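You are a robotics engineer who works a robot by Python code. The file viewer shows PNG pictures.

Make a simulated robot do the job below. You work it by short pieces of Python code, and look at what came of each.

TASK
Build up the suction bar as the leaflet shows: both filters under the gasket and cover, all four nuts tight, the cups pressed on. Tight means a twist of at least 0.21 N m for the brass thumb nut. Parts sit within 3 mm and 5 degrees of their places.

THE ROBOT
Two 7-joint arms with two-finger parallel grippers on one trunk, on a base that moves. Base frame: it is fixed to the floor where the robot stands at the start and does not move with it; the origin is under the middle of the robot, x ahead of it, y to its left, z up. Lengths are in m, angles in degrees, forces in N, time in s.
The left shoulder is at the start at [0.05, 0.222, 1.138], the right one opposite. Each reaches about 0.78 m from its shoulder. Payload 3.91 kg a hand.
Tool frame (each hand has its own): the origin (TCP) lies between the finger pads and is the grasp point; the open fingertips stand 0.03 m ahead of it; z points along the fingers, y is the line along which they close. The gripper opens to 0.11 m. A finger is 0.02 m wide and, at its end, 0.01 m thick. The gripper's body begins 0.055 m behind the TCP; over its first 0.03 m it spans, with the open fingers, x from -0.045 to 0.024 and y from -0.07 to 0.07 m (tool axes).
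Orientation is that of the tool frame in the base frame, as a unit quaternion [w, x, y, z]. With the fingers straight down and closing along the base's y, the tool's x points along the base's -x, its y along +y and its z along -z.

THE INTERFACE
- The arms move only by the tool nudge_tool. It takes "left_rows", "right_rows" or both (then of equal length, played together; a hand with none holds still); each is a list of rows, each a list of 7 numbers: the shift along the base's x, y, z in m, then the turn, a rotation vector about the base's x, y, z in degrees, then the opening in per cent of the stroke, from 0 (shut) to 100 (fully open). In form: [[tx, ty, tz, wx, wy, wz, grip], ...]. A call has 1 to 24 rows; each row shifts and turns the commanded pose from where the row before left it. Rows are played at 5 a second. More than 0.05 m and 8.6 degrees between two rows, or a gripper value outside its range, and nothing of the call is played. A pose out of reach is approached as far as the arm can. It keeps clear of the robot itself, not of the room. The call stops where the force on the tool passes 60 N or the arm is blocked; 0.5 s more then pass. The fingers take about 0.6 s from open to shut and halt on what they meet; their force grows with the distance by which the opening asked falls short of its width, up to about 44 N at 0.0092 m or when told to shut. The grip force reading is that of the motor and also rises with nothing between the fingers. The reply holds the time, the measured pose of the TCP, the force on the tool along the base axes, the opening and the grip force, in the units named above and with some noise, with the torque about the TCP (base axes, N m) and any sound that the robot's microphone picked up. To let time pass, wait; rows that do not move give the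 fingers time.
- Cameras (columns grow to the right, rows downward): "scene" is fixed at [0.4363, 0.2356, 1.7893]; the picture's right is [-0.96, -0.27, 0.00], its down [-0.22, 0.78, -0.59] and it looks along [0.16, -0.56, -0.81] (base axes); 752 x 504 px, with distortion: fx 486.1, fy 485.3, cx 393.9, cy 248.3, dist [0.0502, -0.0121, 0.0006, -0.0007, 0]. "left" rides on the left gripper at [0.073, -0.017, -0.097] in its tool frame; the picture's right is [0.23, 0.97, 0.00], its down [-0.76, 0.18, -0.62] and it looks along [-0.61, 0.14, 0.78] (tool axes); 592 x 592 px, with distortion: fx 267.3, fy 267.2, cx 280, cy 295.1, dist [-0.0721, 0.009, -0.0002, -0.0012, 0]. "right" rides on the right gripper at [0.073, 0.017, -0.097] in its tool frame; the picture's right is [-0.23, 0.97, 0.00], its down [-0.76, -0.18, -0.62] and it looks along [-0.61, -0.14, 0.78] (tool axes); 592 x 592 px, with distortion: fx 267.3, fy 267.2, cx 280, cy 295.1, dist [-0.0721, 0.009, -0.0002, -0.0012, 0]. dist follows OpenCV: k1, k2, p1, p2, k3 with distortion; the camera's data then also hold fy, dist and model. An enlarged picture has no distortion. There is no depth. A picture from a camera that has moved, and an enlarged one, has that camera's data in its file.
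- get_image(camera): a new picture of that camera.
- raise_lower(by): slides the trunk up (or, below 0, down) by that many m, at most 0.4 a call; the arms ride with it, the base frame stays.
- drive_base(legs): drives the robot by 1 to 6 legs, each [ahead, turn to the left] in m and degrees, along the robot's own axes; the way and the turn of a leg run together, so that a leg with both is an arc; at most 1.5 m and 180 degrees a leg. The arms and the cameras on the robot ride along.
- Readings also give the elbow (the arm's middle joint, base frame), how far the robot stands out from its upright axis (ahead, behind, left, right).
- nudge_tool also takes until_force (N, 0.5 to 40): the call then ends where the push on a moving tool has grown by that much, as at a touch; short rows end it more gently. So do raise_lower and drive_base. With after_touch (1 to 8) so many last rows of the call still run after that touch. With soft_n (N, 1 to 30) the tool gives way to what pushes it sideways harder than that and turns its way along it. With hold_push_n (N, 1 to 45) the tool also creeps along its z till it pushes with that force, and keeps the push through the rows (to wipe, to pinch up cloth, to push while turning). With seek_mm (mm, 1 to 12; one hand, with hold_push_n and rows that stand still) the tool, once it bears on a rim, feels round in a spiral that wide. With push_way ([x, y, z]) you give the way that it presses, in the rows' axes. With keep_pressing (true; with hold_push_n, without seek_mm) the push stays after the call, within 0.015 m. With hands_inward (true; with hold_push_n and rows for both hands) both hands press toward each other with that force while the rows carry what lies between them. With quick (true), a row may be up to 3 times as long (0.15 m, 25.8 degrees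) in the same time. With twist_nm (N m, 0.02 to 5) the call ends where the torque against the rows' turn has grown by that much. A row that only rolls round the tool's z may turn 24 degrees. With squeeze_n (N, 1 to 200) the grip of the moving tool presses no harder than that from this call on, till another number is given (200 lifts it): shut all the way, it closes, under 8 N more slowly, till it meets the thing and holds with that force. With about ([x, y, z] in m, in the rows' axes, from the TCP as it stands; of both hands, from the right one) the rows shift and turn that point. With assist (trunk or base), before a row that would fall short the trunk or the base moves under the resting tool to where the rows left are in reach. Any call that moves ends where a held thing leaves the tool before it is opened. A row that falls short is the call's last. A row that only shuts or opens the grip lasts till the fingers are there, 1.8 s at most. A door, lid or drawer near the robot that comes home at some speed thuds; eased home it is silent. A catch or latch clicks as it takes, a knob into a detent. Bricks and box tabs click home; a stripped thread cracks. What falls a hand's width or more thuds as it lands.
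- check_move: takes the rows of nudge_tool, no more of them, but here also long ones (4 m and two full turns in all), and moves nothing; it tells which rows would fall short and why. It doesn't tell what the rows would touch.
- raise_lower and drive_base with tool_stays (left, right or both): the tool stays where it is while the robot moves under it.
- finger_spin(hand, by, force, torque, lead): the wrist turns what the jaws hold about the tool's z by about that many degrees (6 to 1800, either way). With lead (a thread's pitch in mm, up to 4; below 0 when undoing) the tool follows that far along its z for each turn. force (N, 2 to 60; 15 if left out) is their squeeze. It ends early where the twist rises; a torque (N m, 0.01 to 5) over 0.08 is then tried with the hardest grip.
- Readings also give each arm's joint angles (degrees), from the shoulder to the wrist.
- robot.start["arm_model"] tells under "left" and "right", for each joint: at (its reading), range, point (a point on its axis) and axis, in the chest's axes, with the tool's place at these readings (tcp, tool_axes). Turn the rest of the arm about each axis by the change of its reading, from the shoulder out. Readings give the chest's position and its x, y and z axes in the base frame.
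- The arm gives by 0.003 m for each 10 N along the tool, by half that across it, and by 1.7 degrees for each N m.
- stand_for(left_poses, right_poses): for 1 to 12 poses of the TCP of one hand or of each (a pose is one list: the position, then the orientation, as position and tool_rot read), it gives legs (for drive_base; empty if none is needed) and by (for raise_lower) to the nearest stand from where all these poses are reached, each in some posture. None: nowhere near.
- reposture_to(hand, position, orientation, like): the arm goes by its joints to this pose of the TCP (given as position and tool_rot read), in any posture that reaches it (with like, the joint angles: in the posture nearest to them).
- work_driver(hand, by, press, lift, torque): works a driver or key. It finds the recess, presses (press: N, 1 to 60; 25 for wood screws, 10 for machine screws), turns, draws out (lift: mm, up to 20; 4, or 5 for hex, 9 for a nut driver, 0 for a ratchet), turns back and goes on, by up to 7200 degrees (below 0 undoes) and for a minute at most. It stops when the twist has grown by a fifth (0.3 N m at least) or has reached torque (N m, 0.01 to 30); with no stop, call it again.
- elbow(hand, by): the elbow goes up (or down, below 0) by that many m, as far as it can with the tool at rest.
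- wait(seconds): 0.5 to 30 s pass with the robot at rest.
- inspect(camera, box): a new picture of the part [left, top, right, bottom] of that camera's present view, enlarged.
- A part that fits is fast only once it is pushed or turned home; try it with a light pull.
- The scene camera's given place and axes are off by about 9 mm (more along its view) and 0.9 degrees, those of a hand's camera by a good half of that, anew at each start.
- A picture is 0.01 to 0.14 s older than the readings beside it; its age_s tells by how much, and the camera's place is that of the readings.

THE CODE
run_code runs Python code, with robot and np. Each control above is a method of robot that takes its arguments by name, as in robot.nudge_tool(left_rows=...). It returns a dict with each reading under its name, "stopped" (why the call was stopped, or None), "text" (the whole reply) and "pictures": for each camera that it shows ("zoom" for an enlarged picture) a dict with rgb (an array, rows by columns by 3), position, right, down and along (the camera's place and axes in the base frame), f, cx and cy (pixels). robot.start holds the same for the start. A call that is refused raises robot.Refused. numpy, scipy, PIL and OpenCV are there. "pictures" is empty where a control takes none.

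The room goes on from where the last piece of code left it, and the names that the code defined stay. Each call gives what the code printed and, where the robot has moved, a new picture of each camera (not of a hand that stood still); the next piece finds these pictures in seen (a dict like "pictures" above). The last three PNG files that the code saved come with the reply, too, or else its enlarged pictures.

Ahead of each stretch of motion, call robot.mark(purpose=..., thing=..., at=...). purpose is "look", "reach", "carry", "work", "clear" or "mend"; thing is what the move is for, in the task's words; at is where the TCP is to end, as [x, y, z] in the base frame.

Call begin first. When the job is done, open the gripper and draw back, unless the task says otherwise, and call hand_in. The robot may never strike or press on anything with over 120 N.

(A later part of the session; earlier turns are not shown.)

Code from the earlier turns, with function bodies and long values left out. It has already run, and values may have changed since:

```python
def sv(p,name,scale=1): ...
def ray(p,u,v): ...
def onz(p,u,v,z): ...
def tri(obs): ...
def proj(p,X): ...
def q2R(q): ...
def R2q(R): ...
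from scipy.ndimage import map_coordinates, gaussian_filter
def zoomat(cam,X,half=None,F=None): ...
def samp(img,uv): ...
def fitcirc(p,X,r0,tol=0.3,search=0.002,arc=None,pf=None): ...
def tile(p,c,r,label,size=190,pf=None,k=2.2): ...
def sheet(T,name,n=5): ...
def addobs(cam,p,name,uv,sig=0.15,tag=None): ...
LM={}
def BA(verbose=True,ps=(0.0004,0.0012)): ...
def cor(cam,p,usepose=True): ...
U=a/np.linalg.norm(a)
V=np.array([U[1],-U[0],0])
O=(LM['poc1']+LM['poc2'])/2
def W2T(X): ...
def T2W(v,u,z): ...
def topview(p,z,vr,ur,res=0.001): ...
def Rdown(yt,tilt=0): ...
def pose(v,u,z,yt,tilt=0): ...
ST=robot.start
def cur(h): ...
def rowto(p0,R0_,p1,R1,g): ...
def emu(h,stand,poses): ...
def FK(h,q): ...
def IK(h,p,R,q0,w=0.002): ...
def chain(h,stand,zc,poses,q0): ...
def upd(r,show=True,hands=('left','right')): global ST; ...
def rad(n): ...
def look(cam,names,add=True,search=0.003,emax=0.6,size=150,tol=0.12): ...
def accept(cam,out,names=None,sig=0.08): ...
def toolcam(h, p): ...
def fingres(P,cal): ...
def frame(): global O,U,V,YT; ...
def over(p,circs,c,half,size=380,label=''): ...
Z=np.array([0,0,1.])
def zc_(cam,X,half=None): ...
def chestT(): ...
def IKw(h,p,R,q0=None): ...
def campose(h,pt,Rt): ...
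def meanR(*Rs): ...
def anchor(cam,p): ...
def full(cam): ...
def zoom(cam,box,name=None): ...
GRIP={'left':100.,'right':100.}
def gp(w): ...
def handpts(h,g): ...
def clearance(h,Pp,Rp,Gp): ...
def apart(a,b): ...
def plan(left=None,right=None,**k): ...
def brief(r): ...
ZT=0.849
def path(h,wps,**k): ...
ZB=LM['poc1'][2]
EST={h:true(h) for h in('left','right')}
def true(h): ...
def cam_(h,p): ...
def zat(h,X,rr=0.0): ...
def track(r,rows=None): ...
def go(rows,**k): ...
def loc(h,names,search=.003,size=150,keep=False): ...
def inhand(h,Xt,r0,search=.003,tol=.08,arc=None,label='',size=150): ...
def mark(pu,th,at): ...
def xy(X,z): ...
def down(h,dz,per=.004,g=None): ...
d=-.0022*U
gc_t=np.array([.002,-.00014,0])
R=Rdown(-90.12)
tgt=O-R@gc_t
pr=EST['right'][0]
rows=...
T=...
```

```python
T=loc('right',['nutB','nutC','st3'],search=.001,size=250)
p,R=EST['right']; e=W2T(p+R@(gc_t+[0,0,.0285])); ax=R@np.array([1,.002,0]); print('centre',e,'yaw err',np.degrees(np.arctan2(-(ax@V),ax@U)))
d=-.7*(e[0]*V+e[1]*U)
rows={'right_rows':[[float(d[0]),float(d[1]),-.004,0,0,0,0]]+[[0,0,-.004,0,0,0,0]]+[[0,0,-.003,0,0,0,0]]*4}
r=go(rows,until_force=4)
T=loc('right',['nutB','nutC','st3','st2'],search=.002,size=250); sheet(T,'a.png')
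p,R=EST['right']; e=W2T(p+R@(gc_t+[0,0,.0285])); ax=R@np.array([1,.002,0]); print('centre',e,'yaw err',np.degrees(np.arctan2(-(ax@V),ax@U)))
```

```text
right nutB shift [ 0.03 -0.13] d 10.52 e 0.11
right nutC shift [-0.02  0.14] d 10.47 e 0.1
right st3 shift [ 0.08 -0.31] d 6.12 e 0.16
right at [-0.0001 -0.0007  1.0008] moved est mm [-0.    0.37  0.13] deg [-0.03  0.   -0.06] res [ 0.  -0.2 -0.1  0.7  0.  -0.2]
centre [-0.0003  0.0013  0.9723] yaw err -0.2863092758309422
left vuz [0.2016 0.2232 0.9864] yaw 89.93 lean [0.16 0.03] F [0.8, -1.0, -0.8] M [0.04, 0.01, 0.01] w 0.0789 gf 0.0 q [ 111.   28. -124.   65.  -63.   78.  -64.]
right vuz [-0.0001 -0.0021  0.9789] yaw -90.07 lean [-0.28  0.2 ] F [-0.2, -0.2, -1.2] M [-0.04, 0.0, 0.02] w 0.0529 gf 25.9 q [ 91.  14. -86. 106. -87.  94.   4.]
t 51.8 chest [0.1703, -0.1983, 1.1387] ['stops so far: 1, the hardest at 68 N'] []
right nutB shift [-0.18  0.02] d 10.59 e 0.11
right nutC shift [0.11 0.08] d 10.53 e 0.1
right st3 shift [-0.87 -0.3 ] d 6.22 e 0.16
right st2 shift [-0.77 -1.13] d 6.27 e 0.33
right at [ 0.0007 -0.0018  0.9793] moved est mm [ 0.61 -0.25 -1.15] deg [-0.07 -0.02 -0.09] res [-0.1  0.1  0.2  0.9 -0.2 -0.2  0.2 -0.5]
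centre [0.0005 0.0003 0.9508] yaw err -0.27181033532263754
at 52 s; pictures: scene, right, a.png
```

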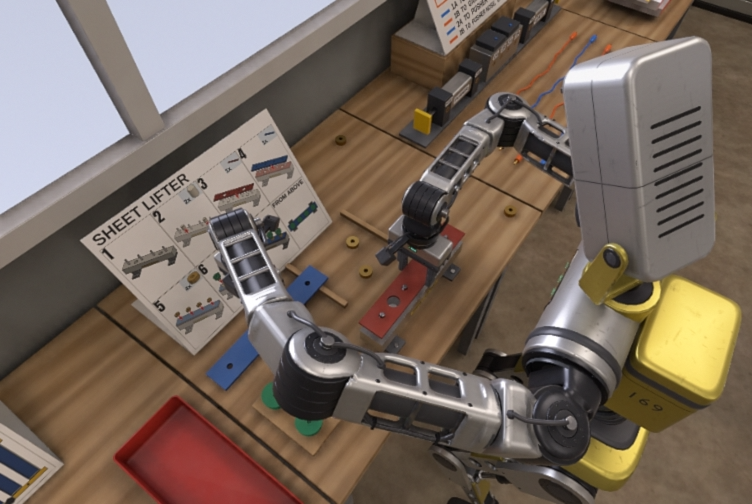

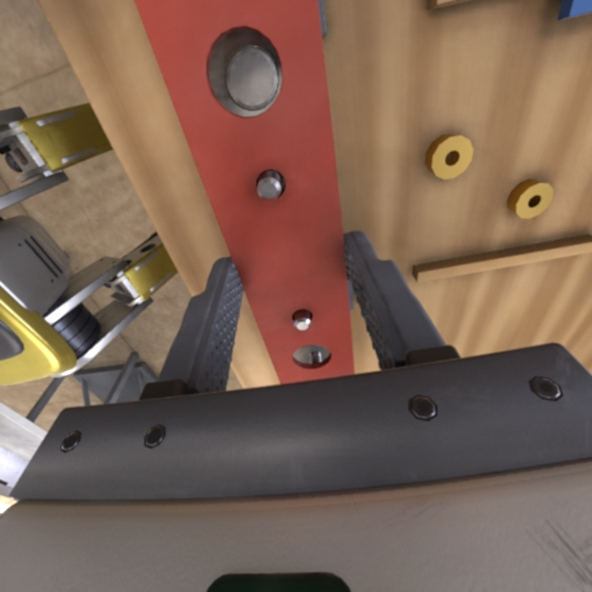

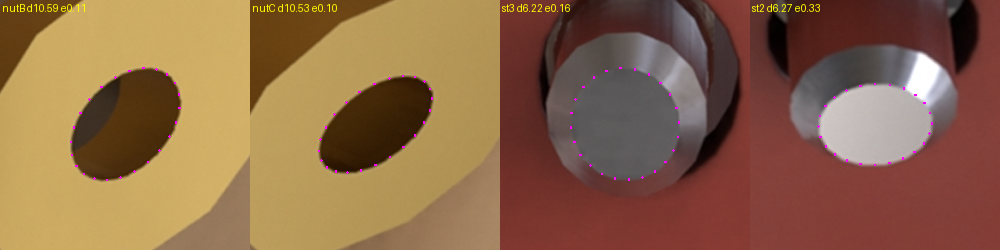

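```python
rows={'right_rows':[[0,0,-.005,0,0,0,0]]*5+[[0,0,-.002,0,0,0,0]]*4}
r=go(rows,until_force=4)
EST['right']=(xy(EST['right'][0],cur('right')[0][2]),EST['right'][1])
T=loc('right',['nutB','nutC','st3'],search=.002,size=200)
print('gasket bottom over bar mm',(EST['right'][0][2]-.0305-ZB)*1000)
T+=loc('left',['c1','c2','c3','c4','cup1','cup2'],search=.004,size=200); sheet(T,'a.png')
z=zoom('scene',[340,220,500,370],'b.png')
print([W2T(LM[f'c{i}']) for i in(1,2,3,4)])
```

```text
left vuz [0.2014 0.2234 0.9864] yaw 89.93 lean [0.16 0.03] F [-0.8, 0.0, 0.4] M [0.03, 0.03, 0.02] w 0.0789 gf 0.1 q [ 111.   28. -124.   65.  -63.   78.  -64.]
right vuz [-0.0006 -0.0024  0.9524] yaw -90.07 lean [-0.19  0.13] F [-0.7, -0.4, 0.3] M [-0.07, 0.02, -0.01] w 0.0529 gf 25.4 q [ 89.  15. -88. 106. -90.  92.   4.]
t 54.2 chest [0.1702, -0.1983, 1.1387] ['stops so far: 1, the hardest at 68 N', "stopped in row 9 (right hand): the force on the tool changed by as much as was asked; the commanded pose now lies on the row's line, as far along as the tool got"] []
right nutB shift [-0.81 -0.22] d 10.58 e 0.14
right nutC shift [-0.59 -0.09] d 10.53 e 0.11
right st3 shift [-1.36 -0.66] d 6.19 e 0.23
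right at [ 0.0006 -0.0021  0.9517] moved est mm [ 1.23 -0.05 -0.66] deg [-0.07  0.   -0.12] res [-0.1  0.1  0.   0.6  0.  -0.3]
gasket bottom over bar mm 1.5568101020968506
left c1 shift [-0.05 -0.34] d 12.13 e 0.73
left c2 shift [ 0.06 -0.37] d 11.96 e 0.61
left c3 shift [ 0.11 -0.56] d 11.93 e 0.42
left c4 shift [ 0.21 -0.79] d 11.73 e 0.52
left cup1 shift [ 0.54 -0.54] d 7.81 e 0.09
left cup2 shift [ 0.92 -0.5 ] d 7.82 e 0.08
left at [0.2022 0.2226 0.9857] moved est mm [0.13 0.28 0.46] deg [0.04 0.03 0.06] res [-0.5  0.5  0.1 -0.6 -0.2 -0.3 -0.1 -0.   0.3  0.1  0.6  0.2]
[array([0.2013, 0.1096, 0.8694]), array([0.202 , 0.1846, 0.8655]), array([0.2027, 0.2595, 0.8615]), array([0.2033, 0.3345, 0.8574])]
at 54 s; pictures: scene, right, a.png, b.png
```

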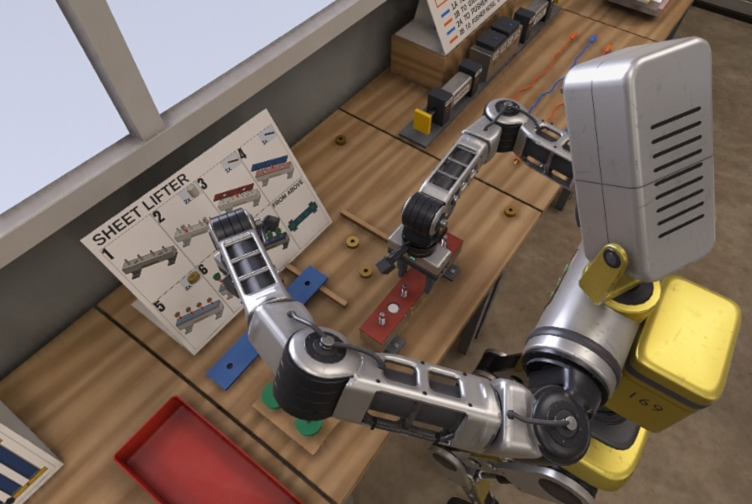

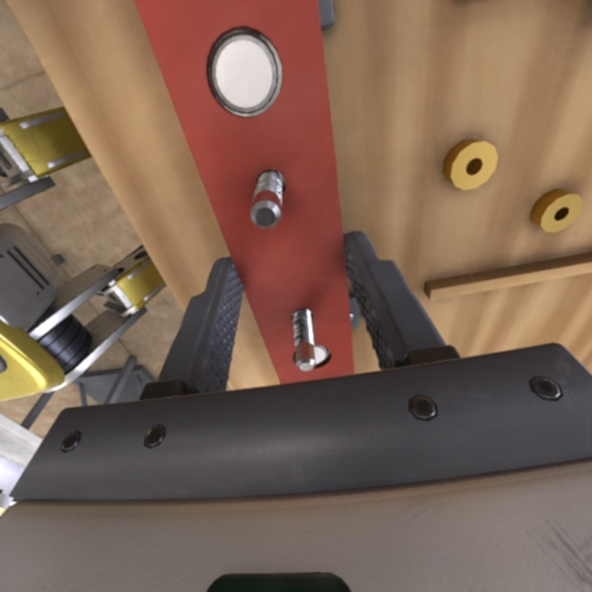

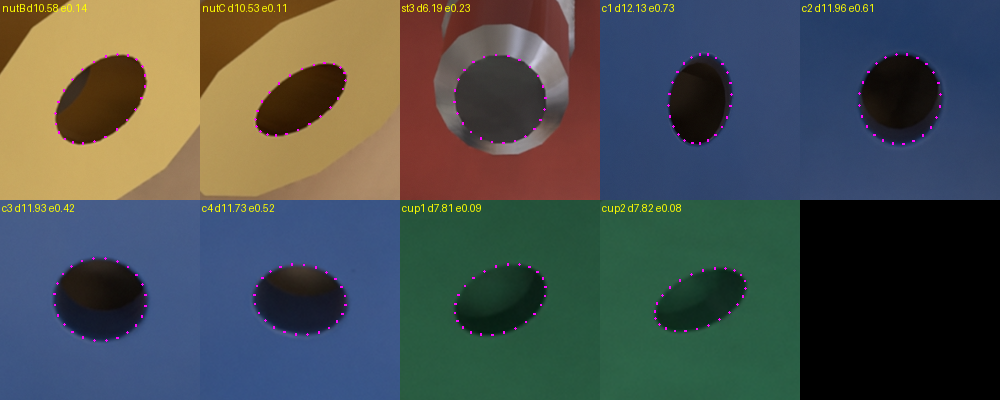

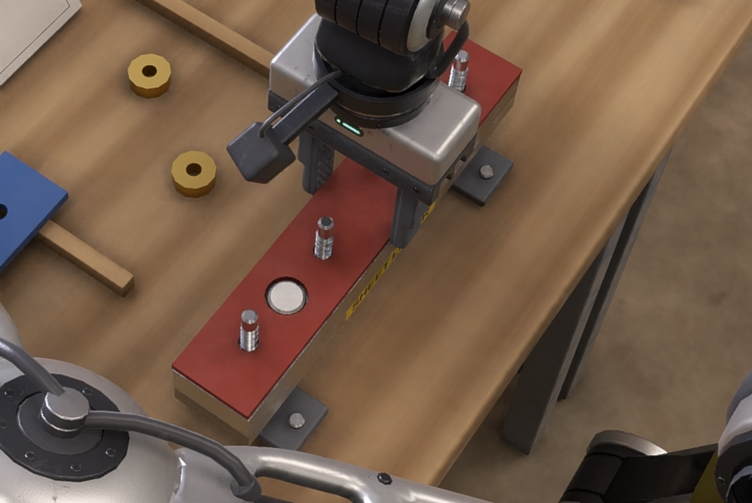

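```python
mark('clear','gasket',xy(O,1.01))
go({'right_rows':[[0,0,0,0,0,0,gp(.068)]]})
CC=(LM['c1']+LM['c4'])/2; xa=LM['c1']-LM['c4']; xa/=np.linalg.norm(xa); za=-(Z-xa*xa[2]); za/=np.linalg.norm(za); RC=np.stack([xa,np.cross(za,xa),za],1)
pc=CC-.0243*za; pr=EST['right'][0]
rows=plan(right=[(xy(pr,1.015),None,None),(xy(LM['nutA'],1.015)+.06*U,Rdown(-90),gp(.05)),(xy(LM['nutA'],.945),None,gp(.046))],left=[(pc-.07*za,RC,gp(.072)),(pc-.012*za,None,None)],step=.032)
if plan.ok:
    mark('reach','cover',pc); go(rows)
    T=loc('left',['c2','c3','cup1'],search=.004,size=200); print('left off',EST['left'][1].T@(pc-EST['left'][0]))
    T+=loc('right',['nutA'],search=.004,size=200); sheet(T,'a.png'); z=zoom('scene',[340,220,500,370],'b.png')
```

```text
left vuz [0.2015 0.2233 0.9865] yaw 89.93 lean [0.16 0.03] F [0.0, 0.1, 0.1] M [0.0, -0.02, -0.01] w 0.0789 gf 0.0 q [ 111.   28. -124.   65.  -63.   78.  -64.]
right vuz [ 0.0006 -0.0018  0.9521] yaw -90.07 lean [-0.19  0.13] F [-0.2, 0.0, 0.2] M [-0.01, 0.0, 0.02] w 0.0681 gf 0.1 q [ 89.  14. -88. 106. -90.  92.   4.]
t 54.9 chest [0.1703, -0.1983, 1.1387] ['stops so far: 1, the hardest at 68 N'] ['left_mean force: [-0.07, -0.15, -0.17]', 'right_mean force: [0.38, 0.14, 0.04]']
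left rows 16 clear [107. 104.  99.  93.  87.  81.  75.  69.  63.  57.  51.  45.  39.  33.  27.  23.  20.]
right rows 16 clear [ -8.   4.  29.  50.  55.  25.  25.  25.  55. 136. 136. 136. 133. 118.  94.  75.  66.]
hands apart min 126.0
every row is in reach
left vuz [0.2014 0.2252 0.9008] yaw 89.68 lean [-0.02 -3.21] F [0.2, 0.7, 0.0] M [0.0, 0.02, 0.02] w 0.0726 gf 0.0 q [ 102.   29. -124.   64.  -65.   69.  -66.]
right vuz [-0.0568 -0.3486  0.9443] yaw -89.97 lean [-0.29 -0.22] F [-0.1, 0.5, 0.4] M [0.02, -0.01, -0.01] w 0.047 gf 0.1 q [ 78.  91. -79. 136. -90.  89. -43.]
t 58.5 chest [0.1703, -0.1983, 1.1387] ['stops so far: 1, the hardest at 68 N'] []
left c2 shift [-0.17 -0.06] d 11.98 e 0.76
left c3 shift [-0.17 -0.17] d 11.81 e 0.75
left cup1 shift [-0.08 -0.  ] d 7.84 e 0.11
left at [0.2023 0.2243 0.9   ] moved est mm [ 0.16 -0.03  0.11] deg [ 0.   -0.02  0.02] res [ 0.1  0.1 -0.2  0.3  0.1 -0.3]
left off [ 0.0002 -0.      0.0123]
right nutA shift [-0.16 -0.53] d 10.56 e 0.17
right at [-0.0563 -0.3469  0.9448] moved est mm [ 0.32  0.42 -0.05] deg [ 0. -0.  0.] res [ 0. -0.]
at 59 s; pictures: scene, right, left, a.png, b.png
```

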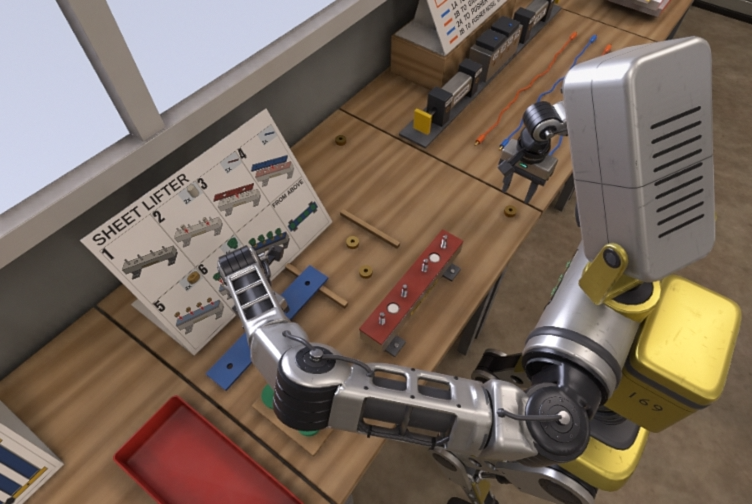

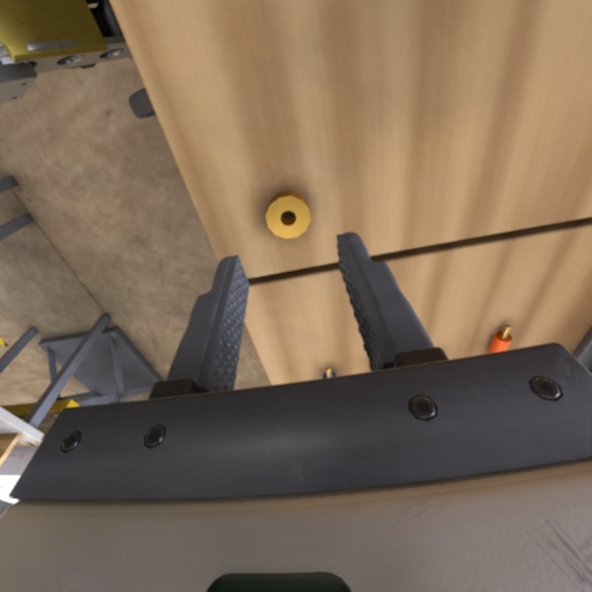

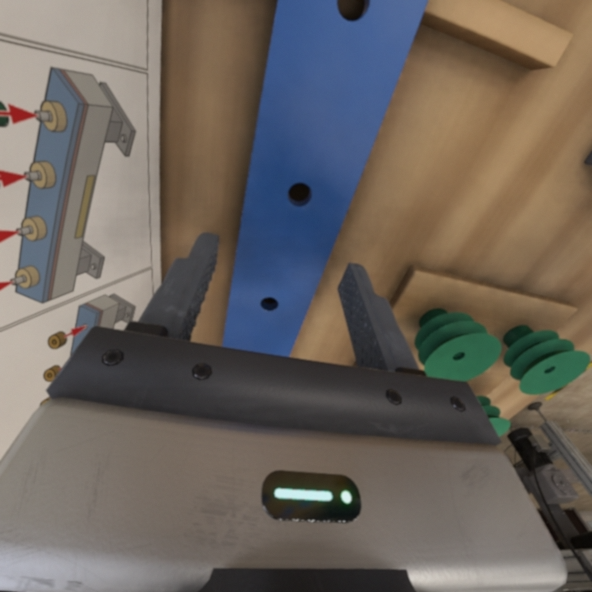

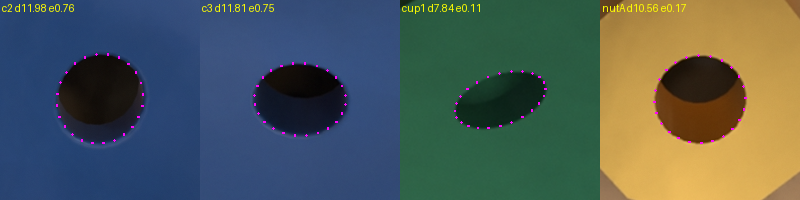

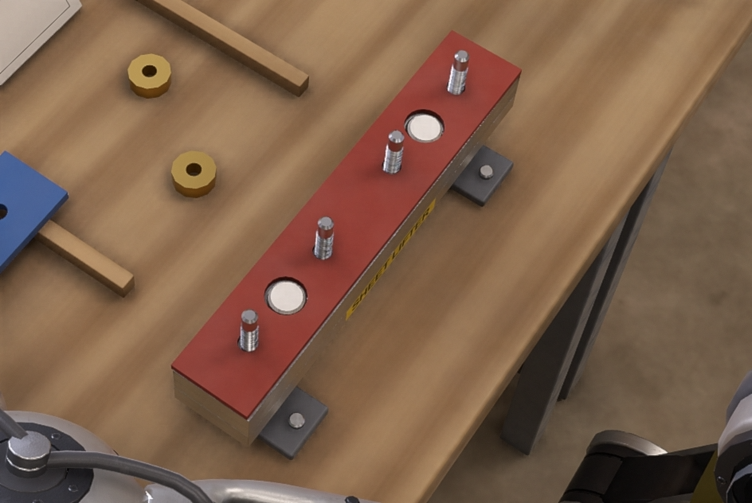

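```python
def flats(q,c,r0=.0147):
    # phase of the 12 corners in the bench frame (deg) and the corner radius
    img=gaussian_filter(q['rgb'].astype(float),(1,1,0)); th=np.radians(np.arange(0,360,2.)); D=np.cos(th)[:,None]*V+np.sin(th)[:,None]*U
    best=(-1,)
    for rc in np.arange(.0145,.0158,.0001):
        for ph in np.arange(0,30,1.):
            a=(np.degrees(th)-ph)%30-15; rr=rc*np.cos(np.radians(15))/np.cos(np.radians(a))
            g=np.sqrt(np.linalg.norm(samp(img,proj(q,c+(rr+.00015)[:,None]*D))-samp(img,proj(q,c+(rr-.00015)[:,None]*D)),axis=1)).mean()
            if g>best[0]: best=(g,ph,rc)
    return best[1:]
def flatyaw(h,n,near):
    q=cam_(h,zat(h,LM[n],.025)); ph,rc=flats(q,LM[n]); y=ph+15; y+=30*np.round((near-y)/30); print('corners at',ph,'r',round(rc,4),'-> yaw',y); return y
ya=flatyaw('right','nutA',-85)
NZ=ZT+.033
rows=plan(right=[(xy(LM['nutA'],.91),Rdown(ya),gp(.042)),(xy(LM['nutA'],NZ),None,None)],left=[(pc,RC,gp(.066))],step=.016)
if plan.ok:
    go(rows); T=loc('left',['c2','c3','cup1'],search=.003,size=200); off=EST['left'][1].T@(pc-EST['left'][0]); print('left off',off)
    T+=loc('right',['nutA'],search=.004,size=200); sheet(T,'a.png'); offr=EST['right'][1].T@(LM['nutA']-EST['right'][0]); print('nut in tool',offr)
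```

```text
corners at 12.0 r 0.015 -> yaw -93.0
left rows 6 clear [20. 19. 17. 14. 12.  9.  8.]
right rows 6 clear [66. 60. 49. 34. 20.  9.  3.]
hands apart min 423.0
every row is in reach
left vuz [0.2019 0.2228 0.8889] yaw 89.2 lean [-0.03 -3.21] F [0.5, 0.8, 0.2] M [0.02, 0.01, 0.04] w 0.0668 gf 0.0 q [ 100.   29. -124.   64.  -65.   68.  -66.]
right vuz [-0.0571 -0.3504  0.8818] yaw -93.02 lean [-0.09  0.07] F [0.1, 0.4, 0.2] M [0.0, -0.02, 0.01] w 0.0411 gf 0.0 q [  70.   90.  -86.  134. -101.   78.  -39.]
t 60.1 chest [0.1702, -0.1983, 1.1387] ['stops so far: 1, the hardest at 68 N'] []
left c2 shift [-0.33  0.87] d 11.96 e 0.73
left c3 shift [-0.29  0.55] d 11.73 e 0.83
left cup1 shift [0.1  0.68] d 7.83 e 0.12
left at [0.2026 0.2223 0.8883] moved est mm [ 0.01 -1.03  0.37] deg [ 0.   -0.02  0.01] res [ 0.  -0.2  0.   0.6 -0.  -0.2]
left off [-0.0011  0.0003  0.0005]
right nutA shift [0.22 0.91] d 10.7 e 0.29
right at [-0.0567 -0.3486  0.8821] moved est mm [-0.47 -0.7   0.13] deg [-0.  0.  0.] res [0. 0.]
nut in tool [0.0015 0.0003 0.0221]
at 60 s; pictures: scene, right, left, a.png
```

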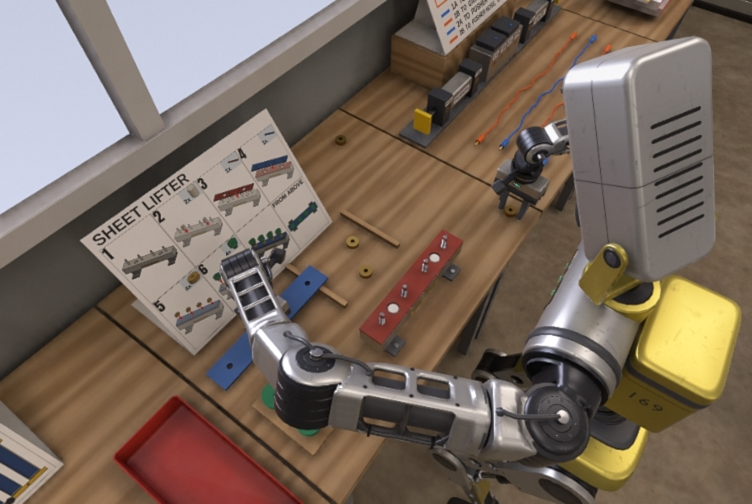

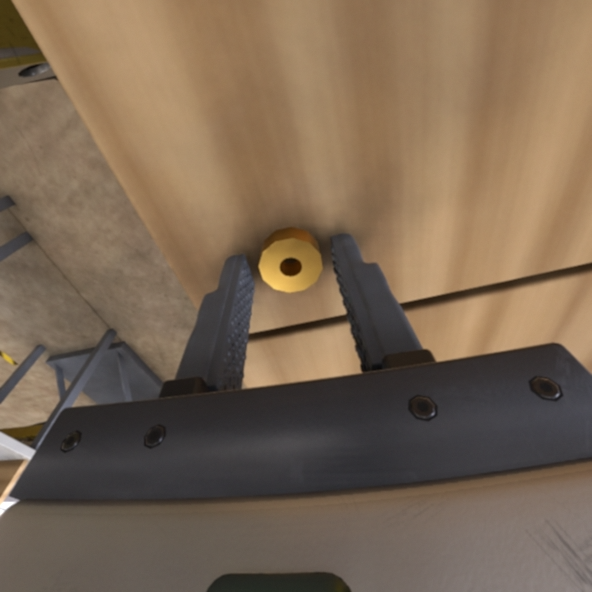

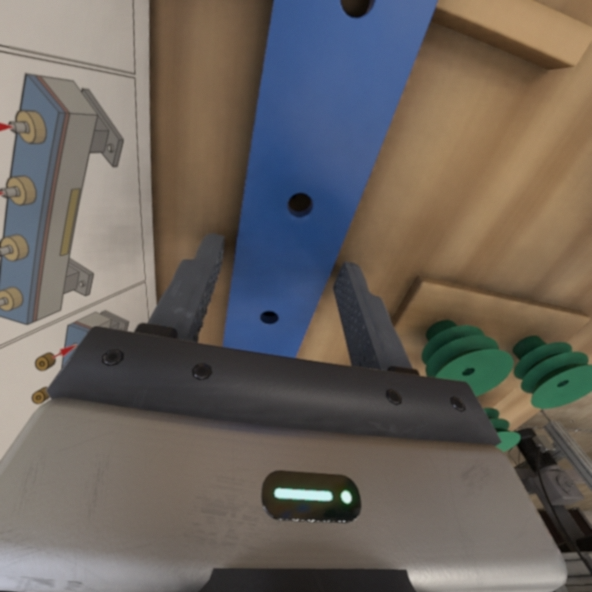

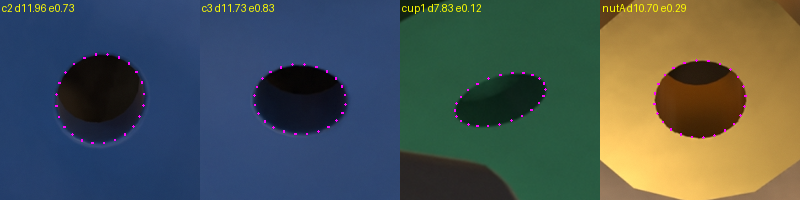

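```python
d=.0014*U
go({'left_rows':[[0,0,-.0003,0,0,0,gp(.062)],[0,0,0,0,0,0,0]],'right_rows':[[float(d[0]),float(d[1]),0,0,0,0,gp(.037)],[0,0,0,0,0,0,0]]},squeeze_n=38)
an=inhand('right',[0,0,.0221],.0052,size=250)
if ST['left_grip_width']>.045:
    mark('carry','cover',xy(O,ZB+.035))
    pl=EST['left'][0]; rows=plan(left=[(pl+.03*Z,None,None),(pl+.075*Z,Rdown(90),None)],step=.02); go(rows)
    H=[inhand('left',[x-.001,0,.0245],r_,size=250) for x,r_ in[(.0375,.006),(-.0375,.006)]]; sheet([a[2] for a in H]+[an[2]],'a.png')
```

```text
left vuz [0.2026 0.2227 0.8874] yaw 89.2 lean [-0.03 -3.21] F [-0.5, -0.1, 0.0] M [-0.03, -0.02, -0.01] w 0.0536 gf 35.1 q [ 100.   29. -124.   64.  -65.   68.  -66.]
right vuz [-0.0585 -0.3487  0.8815] yaw -92.86 lean [0.07 0.09] F [-0.2, -0.3, 0.4] M [-0.04, 0.03, 0.0] w 0.0282 gf 34.3 q [  70.   90.  -86.  134. -101.   78.  -39.]
t 61.1 chest [0.1702, -0.1983, 1.1387] ['stops so far: 1, the hardest at 68 N'] []
right  tool mm [-0.57 -0.22 22.1 ] d 10.61 e 0.25
left rows 6 clear [ 8. 15. 29. 46. 63. 77. 84.]
hands apart min 423.0
every row is in reach
left vuz [0.2027 0.2227 0.963 ] yaw 90.03 lean [-0.38  0.26] F [-0.4, 0.2, -3.2] M [0.01, 0.02, 0.02] w 0.0536 gf 34.4 q [ 109.   28. -125.   65.  -63.   76.  -64.]
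right vuz [-0.0583 -0.3486  0.8814] yaw -93.02 lean [0.07 0.09] F [-0.7, 0.9, 0.9] M [0.03, -0.01, -0.01] w 0.0281 gf 34.9 q [  70.   90.  -86.  134. -101.   78.  -39.]
t 62.8 chest [0.1705, -0.1982, 1.1382] ['stops so far: 1, the hardest at 68 N'] []
left  tool mm [36.38  0.11 24.5 ] d 12.24 e 0.79
left  tool mm [-39.2    0.43  24.51] d 12.35 e 0.62
at 63 s; pictures: scene, right, left, a.png
```

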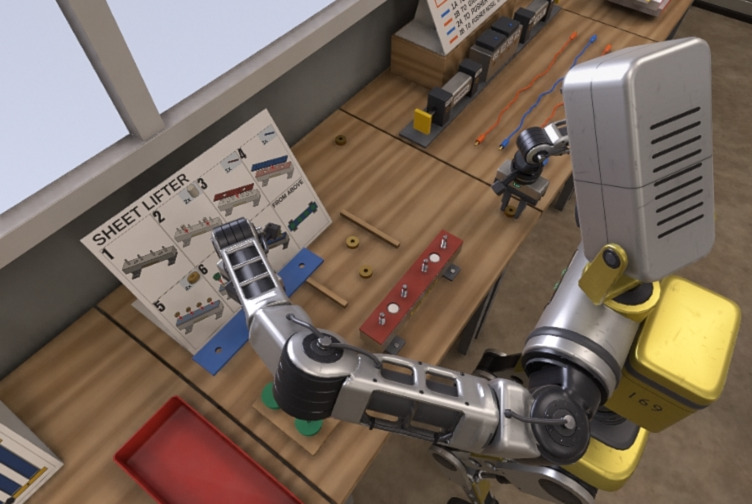

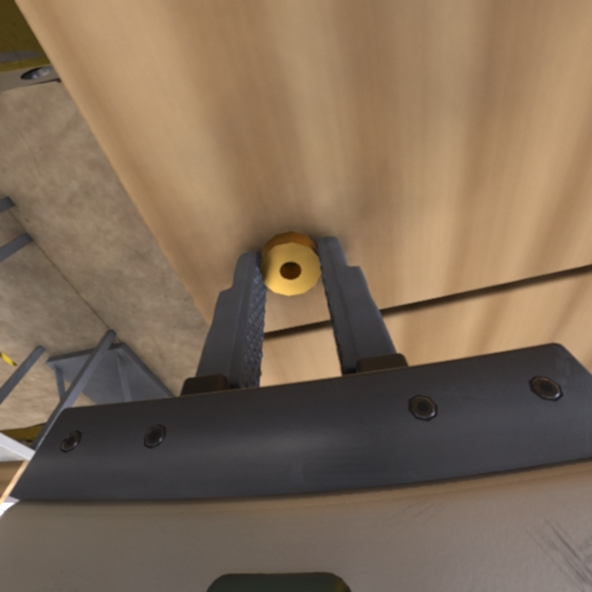

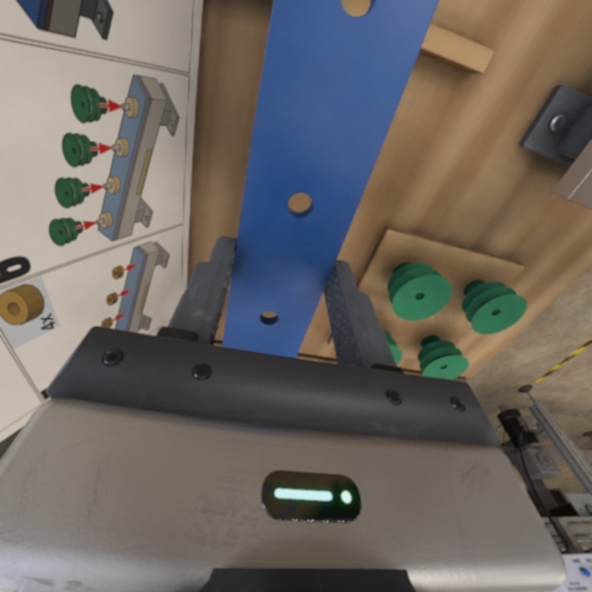

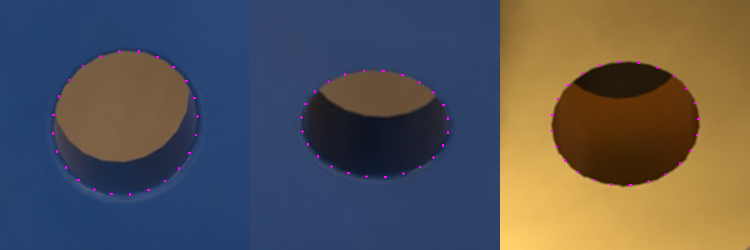

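```python
cc_t=np.array([-.001,.0002,0]); cax=np.array([1,-.0042,0]); R=Rdown(89.76); tgt=O-R@cc_t; pl=EST['left'][0]
rows=plan(left=[(xy(pl,1.02)-.04*V-.03*U,R,None),(xy(tgt,1.025),R,None),(xy(tgt,1.0),None,None)],step=.028,astep=7)
def covererr():
    p,R=EST['left']; e=W2T(p+R@(cc_t+[0,0,.027])); ax=-R@cax; ye=np.degrees(np.arctan2(-(ax@V),ax@U)); print('centre',e,'yaw err',ye); return e,ye
if plan.ok:
    go(rows); T=loc('left',['nutB','nutC'],search=.004,size=250); T+=loc('left',['nutB','nutC','st2'],search=.001,size=250)[2:]
    H=[inhand('left',[-.0385,0,.0245],.006,size=250)]; sheet(T+[a[2] for a in H],'a.png'); covererr()
    z=zoom('scene',[340,200,500,350],'b.png')
```

```text
left rows 15 clear [ 84.  92. 108. 127. 139. 142. 142. 143. 118. 118.  94.  64.  35.  32.  21.  10.]
hands apart min 162.0
every row is in reach
left vuz [-0.0019 -0.0014  0.9979] yaw 89.87 lean [ 0.25 -0.04] F [-0.3, 0.0, -3.2] M [0.02, 0.04, 0.01] w 0.0536 gf 34.6 q [ 126.   13. -117.  110.  -60.   64.  -11.]
right vuz [-0.0585 -0.3487  0.8814] yaw -93.02 lean [0.07 0.09] F [-0.6, 0.6, 0.6] M [-0.01, -0.01, -0.03] w 0.0281 gf 34.8 q [  70.   90.  -86.  134. -102.   78.  -39.]
t 66.1 chest [0.1704, -0.1983, 1.1392] ['stops so far: 1, the hardest at 68 N'] []
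left nutB shift [1.8  1.18] d 10.6 e 0.09
left nutC shift [2.37 0.94] d 10.59 e 0.1
left at [-0.0014 -0.0018  0.9982] moved est mm [-1.31 -0.24 -1.37] deg [ 0.01  0.02 -0.01] res [-0.4 -0.1  0.3 -0. ]
left nutB shift [-0.03 -0.03] d 10.53 e 0.12
left nutC shift [0.03 0.02] d 10.52 e 0.1
left st2 shift [-0.39  0.42] d 6.04 e 0.47
left at [-0.0011 -0.002   0.9978] moved est mm [ 0.17 -0.34 -0.43] deg [ 0.05 -0.02  0.06] res [ 0.4  1.3 -0.1 -0.2 -0.1 -0.6]
left  tool mm [-39.17   0.36  24.5 ] d 12.25 e 0.7
centre [-0.0012 -0.001   0.9708] yaw err 0.16226546571772513
at 66 s; pictures: scene, left, a.png, b.png
```

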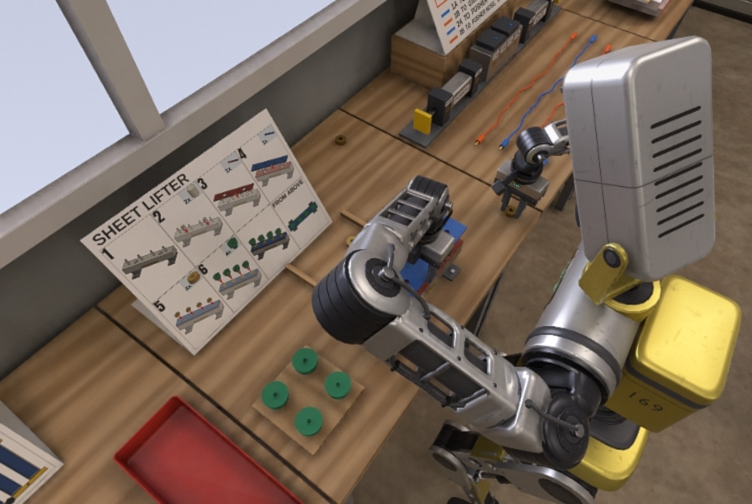

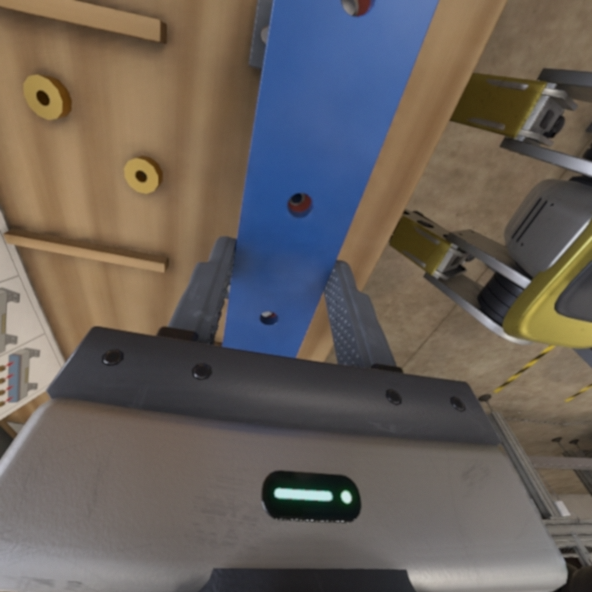

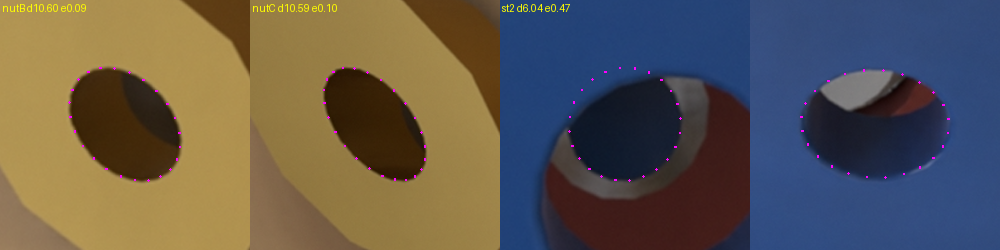

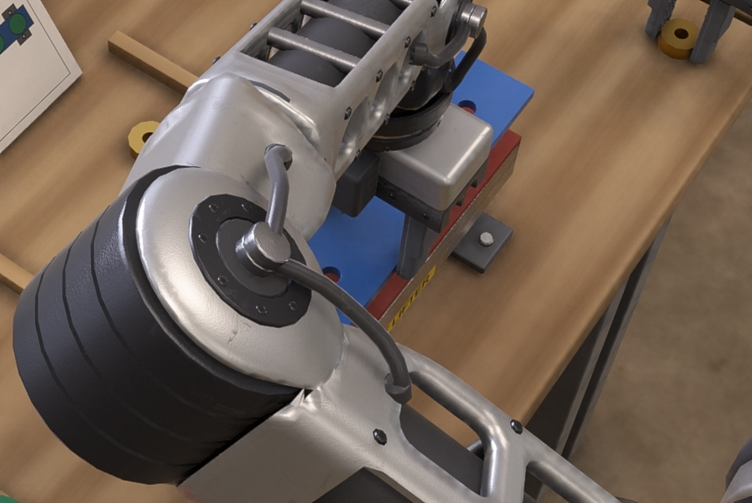

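```python
e,ye=covererr(); d=-.7*(e[0]*V+e[1]*U)
rows={'left_rows':[[float(d[0]),float(d[1]),-.003,0,0,0,0]]+[[0,0,-.003,0,0,0,0]]*6}
r=go(rows,until_force=4)
T=loc('left',['nutB','nutC','st2','st3'],search=.002,size=250); sheet(T,'a.png'); covererr()
```

```text
centre [-0.0012 -0.001   0.9708] yaw err 0.16226546571772513
left vuz [0.0011 0.0005 0.9802] yaw 89.77 lean [-0.04 -0.25] F [-0.2, 0.1, -2.8] M [-0.02, 0.01, -0.01] w 0.0536 gf 34.3 q [ 124.   13. -119.  110.  -63.   62.  -11.]
right vuz [-0.0585 -0.3486  0.8814] yaw -93.02 lean [0.07 0.09] F [-1.2, 0.3, 0.5] M [0.04, 0.0, 0.0] w 0.0281 gf 34.5 q [  70.   90.  -86.  134. -102.   78.  -39.]
t 68.3 chest [0.1704, -0.1983, 1.1392] ['stops so far: 1, the hardest at 68 N', "stopped in row 7 (left hand): the force on the tool changed by as much as was asked; the commanded pose now lies on the row's line, as far along as the tool got"] []
left nutB shift [-0.59  0.47] d 10.48 e 0.13
left nutC shift [-0.8  0.8] d 10.48 e 0.11
left st2 shift [-0.31  0.83] d 6.11 e 0.14
left st3 shift [-0.31  0.8 ] d 6.15 e 0.35
left at [ 0.0014 -0.0004  0.9804] moved est mm [-0.01 -0.96  0.22] deg [-0.01 -0.06  0.02] res [ 0.2  1.7 -0.3 -0.5  0.   0.   0.1 -0.7]
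centre [0.0012 0.0005 0.9534] yaw err 0.030589908501238508
at 68 s; pictures: scene, left, a.png
```

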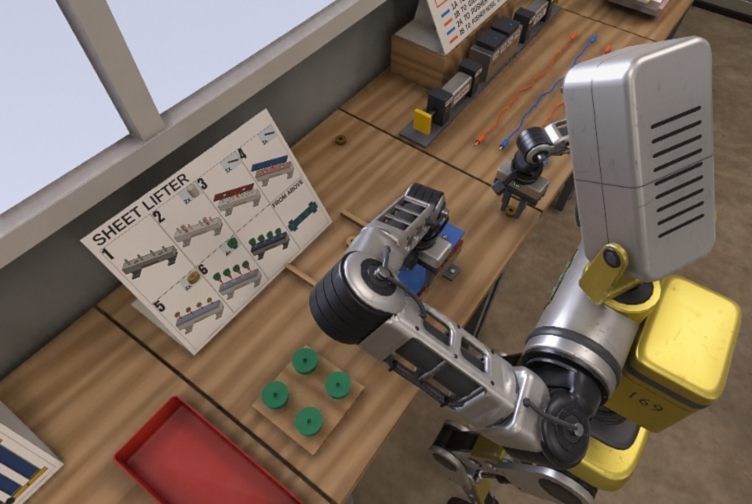

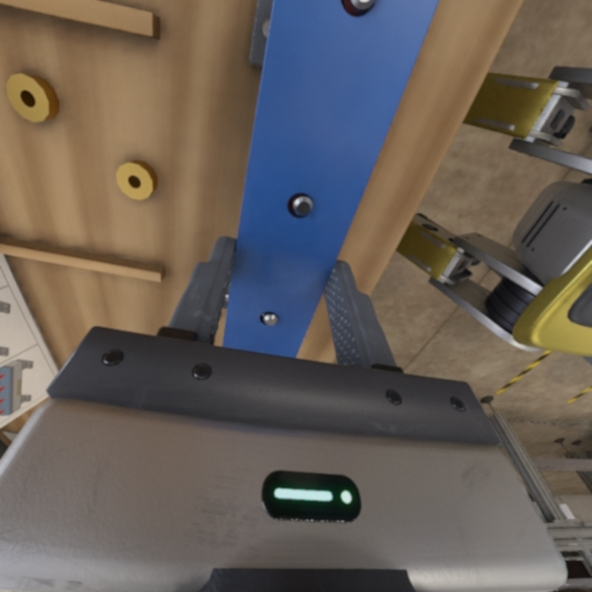

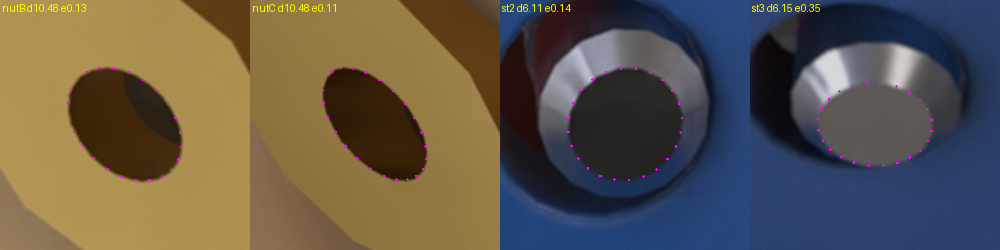

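```python
d=-.0009*V-.0003*U
rows={'left_rows':[[float(d[0]),float(d[1]),0,0,0,0,0]]+[[0,0,-.0045,0,0,0,0]]*5+[[0,0,-.002,0,0,0,0]]*4}
r=go(rows,until_force=7)
EST['left']=(xy(EST['left'][0],cur('left')[0][2]),EST['left'][1])
T=loc('left',['nutB','nutC','st2','st3'],search=.002,size=250); sheet(T,'a.png'); covererr()
```

```text
left vuz [-0.0015  0.0003  0.9568] yaw 89.77 lean [ 0.51 -0.08] F [-0.2, -0.1, -3.2] M [-0.04, 0.03, -0.03] w 0.0536 gf 34.9 q [ 122.   11. -121.  111.  -66.   60.   -8.]
right vuz [-0.0585 -0.3486  0.8814] yaw -93.02 lean [0.07 0.09] F [0.6, 0.7, 0.0] M [0.02, 0.01, -0.02] w 0.0281 gf 34.7 q [  70.   90.  -86.  134. -102.   78.  -39.]
t 70.7 chest [0.1703, -0.1983, 1.1391] ['stops so far: 1, the hardest at 68 N', "stopped in row 9 (left hand): the force on the tool changed by as much as was asked; the commanded pose now lies on the row's line, as far along as the tool got"] []
left nutB shift [-1.    1.56] d 10.53 e 0.12
nutC out of view
left st2 shift [-1.45  1.74] d 6.14 e 0.15
left st3 shift [-0.19 -0.09] d 7.26 e 0.79
left at [-0.0004 -0.0018  0.9578] moved est mm [ 0.31 -2.41  0.99] deg [0.08 0.14 0.19] res [ 1.3 -0.7 -5.  -1.1  4.1  7.4]
centre [-0.0004 -0.0009  0.9308] yaw err 0.2034314677458434
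at 71 s; pictures: scene, left, a.png
```

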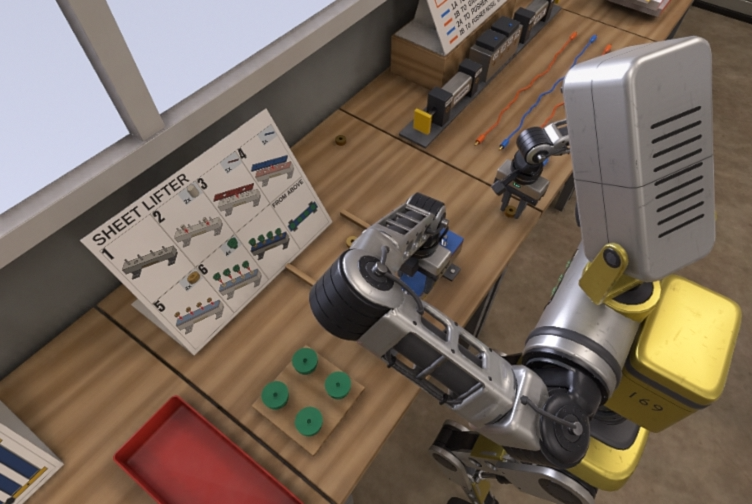

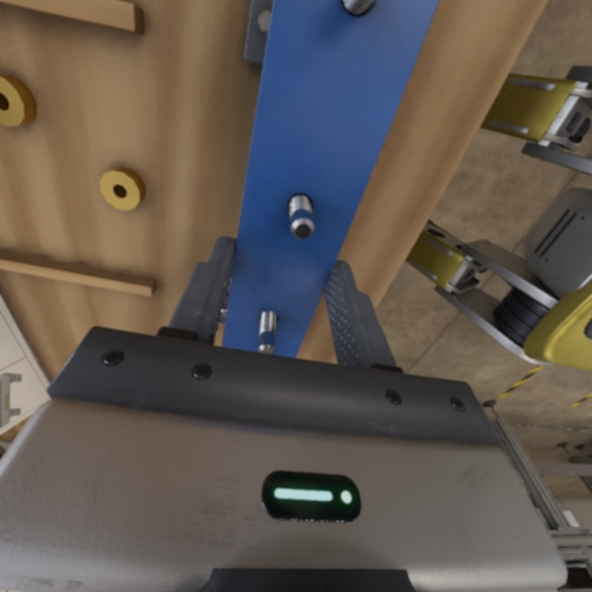

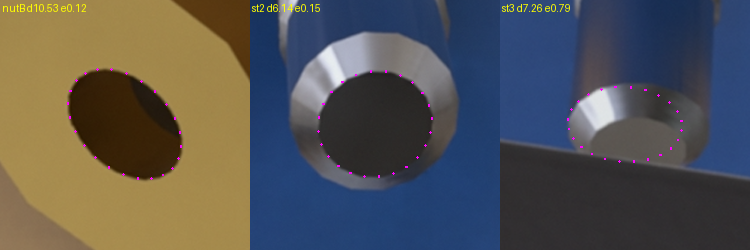

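```python
r=go({'left_rows':[[0,0,-.001,0,0,0,0]]*2+[[0,0,-.0005,0,0,0,0]]},until_force=8)
T=loc('left',['nutB','st2'],search=.002,size=250); covererr()
```

```text
left vuz [-0.0015  0.0002  0.9568] yaw 89.71 lean [ 0.44 -0.17] F [0.9, 0.8, 2.6] M [-0.02, 0.1, -0.02] w 0.0536 gf 34.6 q [ 122.   11. -121.  111.  -66.   60.   -8.]
right vuz [-0.0586 -0.3487  0.8814] yaw -93.02 lean [0.14 0.18] F [0.6, -0.2, 0.1] M [-0.03, 0.01, -0.01] w 0.0281 gf 35.1 q [  70.   90.  -86.  134. -102.   78.  -39.]
t 71.5 chest [0.1698, -0.1974, 1.14] ['stops so far: 1, the hardest at 68 N'] []
left nutB shift [-0.92 -0.99] d 10.46 e 0.14
left st2 shift [-0.47 -0.39] d 6.07 e 0.17
left at [-0.0001 -0.0012  0.956 ] moved est mm [0.55 0.08 0.45] deg [ 0.06 -0.07  0.09] res [-0.3  1.2  0.2 -0.6]
centre [-0.0001 -0.0002  0.929 ] yaw err 0.034333910405370975
at 71 s; pictures: scene, 527_zoom.png, 530_zoom.png
```

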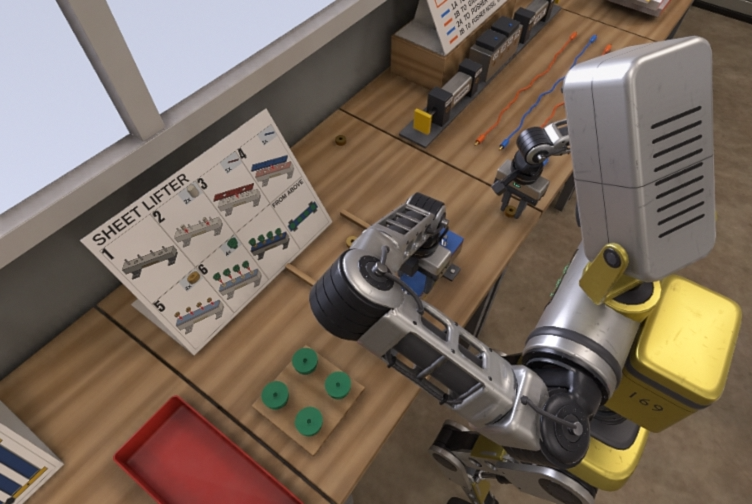

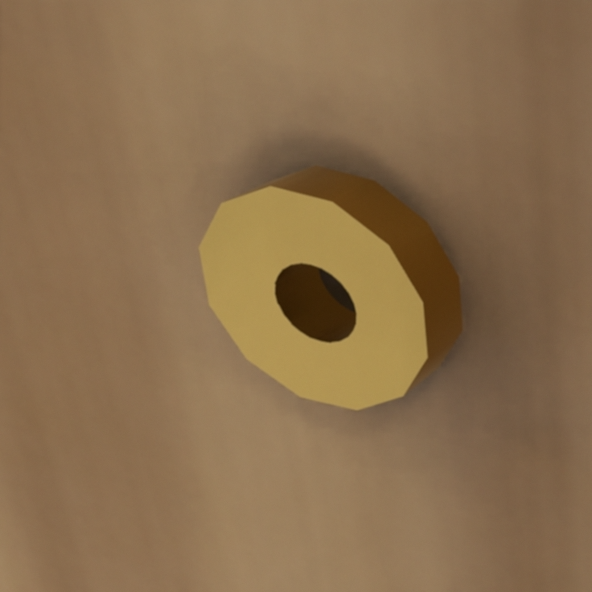

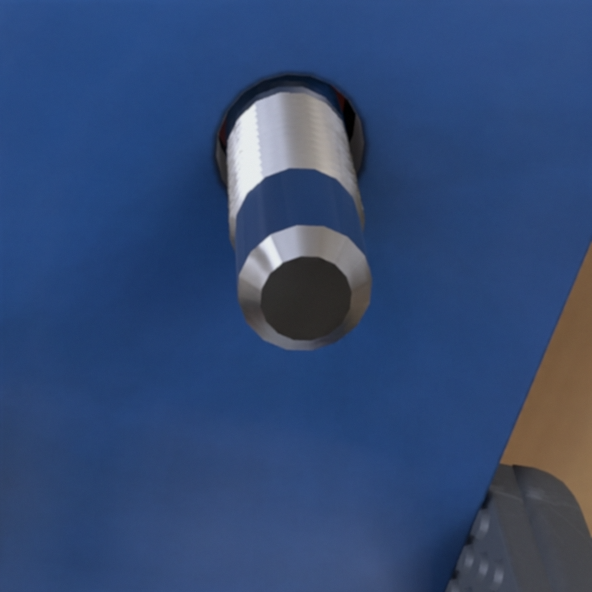

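```python
yb=flatyaw('left','nutB',85)
mark('clear','cover',xy(O,1.01))
go({'left_rows':[[0,0,.0008,0,0,0,gp(.068)]]})
pl=EST['left'][0]
rows=plan(left=[(xy(pl,1.015),None,None),(xy(LM['nutB'],1.01)-.02*V,Rdown(yb),gp(.05)),(xy(LM['nutB'],.93),None,gp(.044))],step=.03)
if plan.ok:
    mark('reach','nut',xy(LM['nutB'],NZ)); go(rows)
    T=loc('left',['nutB','nutC','st2','st3'],search=.003,size=200); sheet(T,'a.png'); print(W2T(LM['nutB']))
    sv(zat('left',T2W(.027,0,ZB+.005),.035),'b.png'); sv(zat('left',T2W(.027,-.09,ZB+.005),.03),'c.png')
```

```text
corners at 14.0 r 0.0151 -> yaw 89.0
left vuz [-0.0007  0.0006  0.9558] yaw 89.77 lean [ 0.51 -0.08] F [0.1, 0.6, -0.2] M [0.0, 0.03, -0.01] w 0.0677 gf 0.1 q [ 122.   11. -121.  111.  -66.   59.   -8.]
right vuz [-0.0585 -0.3487  0.8814] yaw -93.02 lean [0.04 0.25] F [0.0, 0.9, -0.7] M [-0.01, 0.01, -0.03] w 0.0281 gf 35.0 q [  70.   90.  -86.  134. -102.   78.  -39.]
t 72.4 chest [0.17, -0.1974, 1.1399] ['stops so far: 1, the hardest at 68 N'] []
left rows 10 clear [ -3.   8.  32.  50.  23.  52. 103. 112.  85.  62.  51.]
hands apart min 148.0
every row is in reach
left vuz [0.1232 0.0086 0.9278] yaw 89.2 lean [-0.05  0.32] F [0.2, 0.1, 0.0] M [-0.01, 0.01, -0.01] w 0.0453 gf 0.1 q [ 108.    7. -122.   80.  -65.   67.  -31.]
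right vuz [-0.0585 -0.3486  0.8814] yaw -93.02 lean [0.04 0.25] F [-0.2, 0.7, 1.3] M [0.03, 0.0, 0.02] w 0.0281 gf 34.7 q [  70.   90.  -86.  134. -102.   78.  -39.]
t 74.8 chest [0.17, -0.1975, 1.1398] ['stops so far: 1, the hardest at 68 N'] []
left nutB shift [-0.02  2.29] d 10.6 e 0.17
left nutC shift [0.35 2.01] d 10.64 e 0.18
st2 out of view
left st3 shift [ 1.18 -0.35] d 5.24 e 1.36
left at [0.1235 0.007  0.9279] moved est mm [-0.26 -1.61  0.14] deg [-0.01  0.36 -0.18] res [ 0.  -4.5  0.5  0.3 -0.5  1.4]
[0.1234 0.0048 0.86  ]
at 75 s; pictures: scene, left, a.png, b.png, c.png
```

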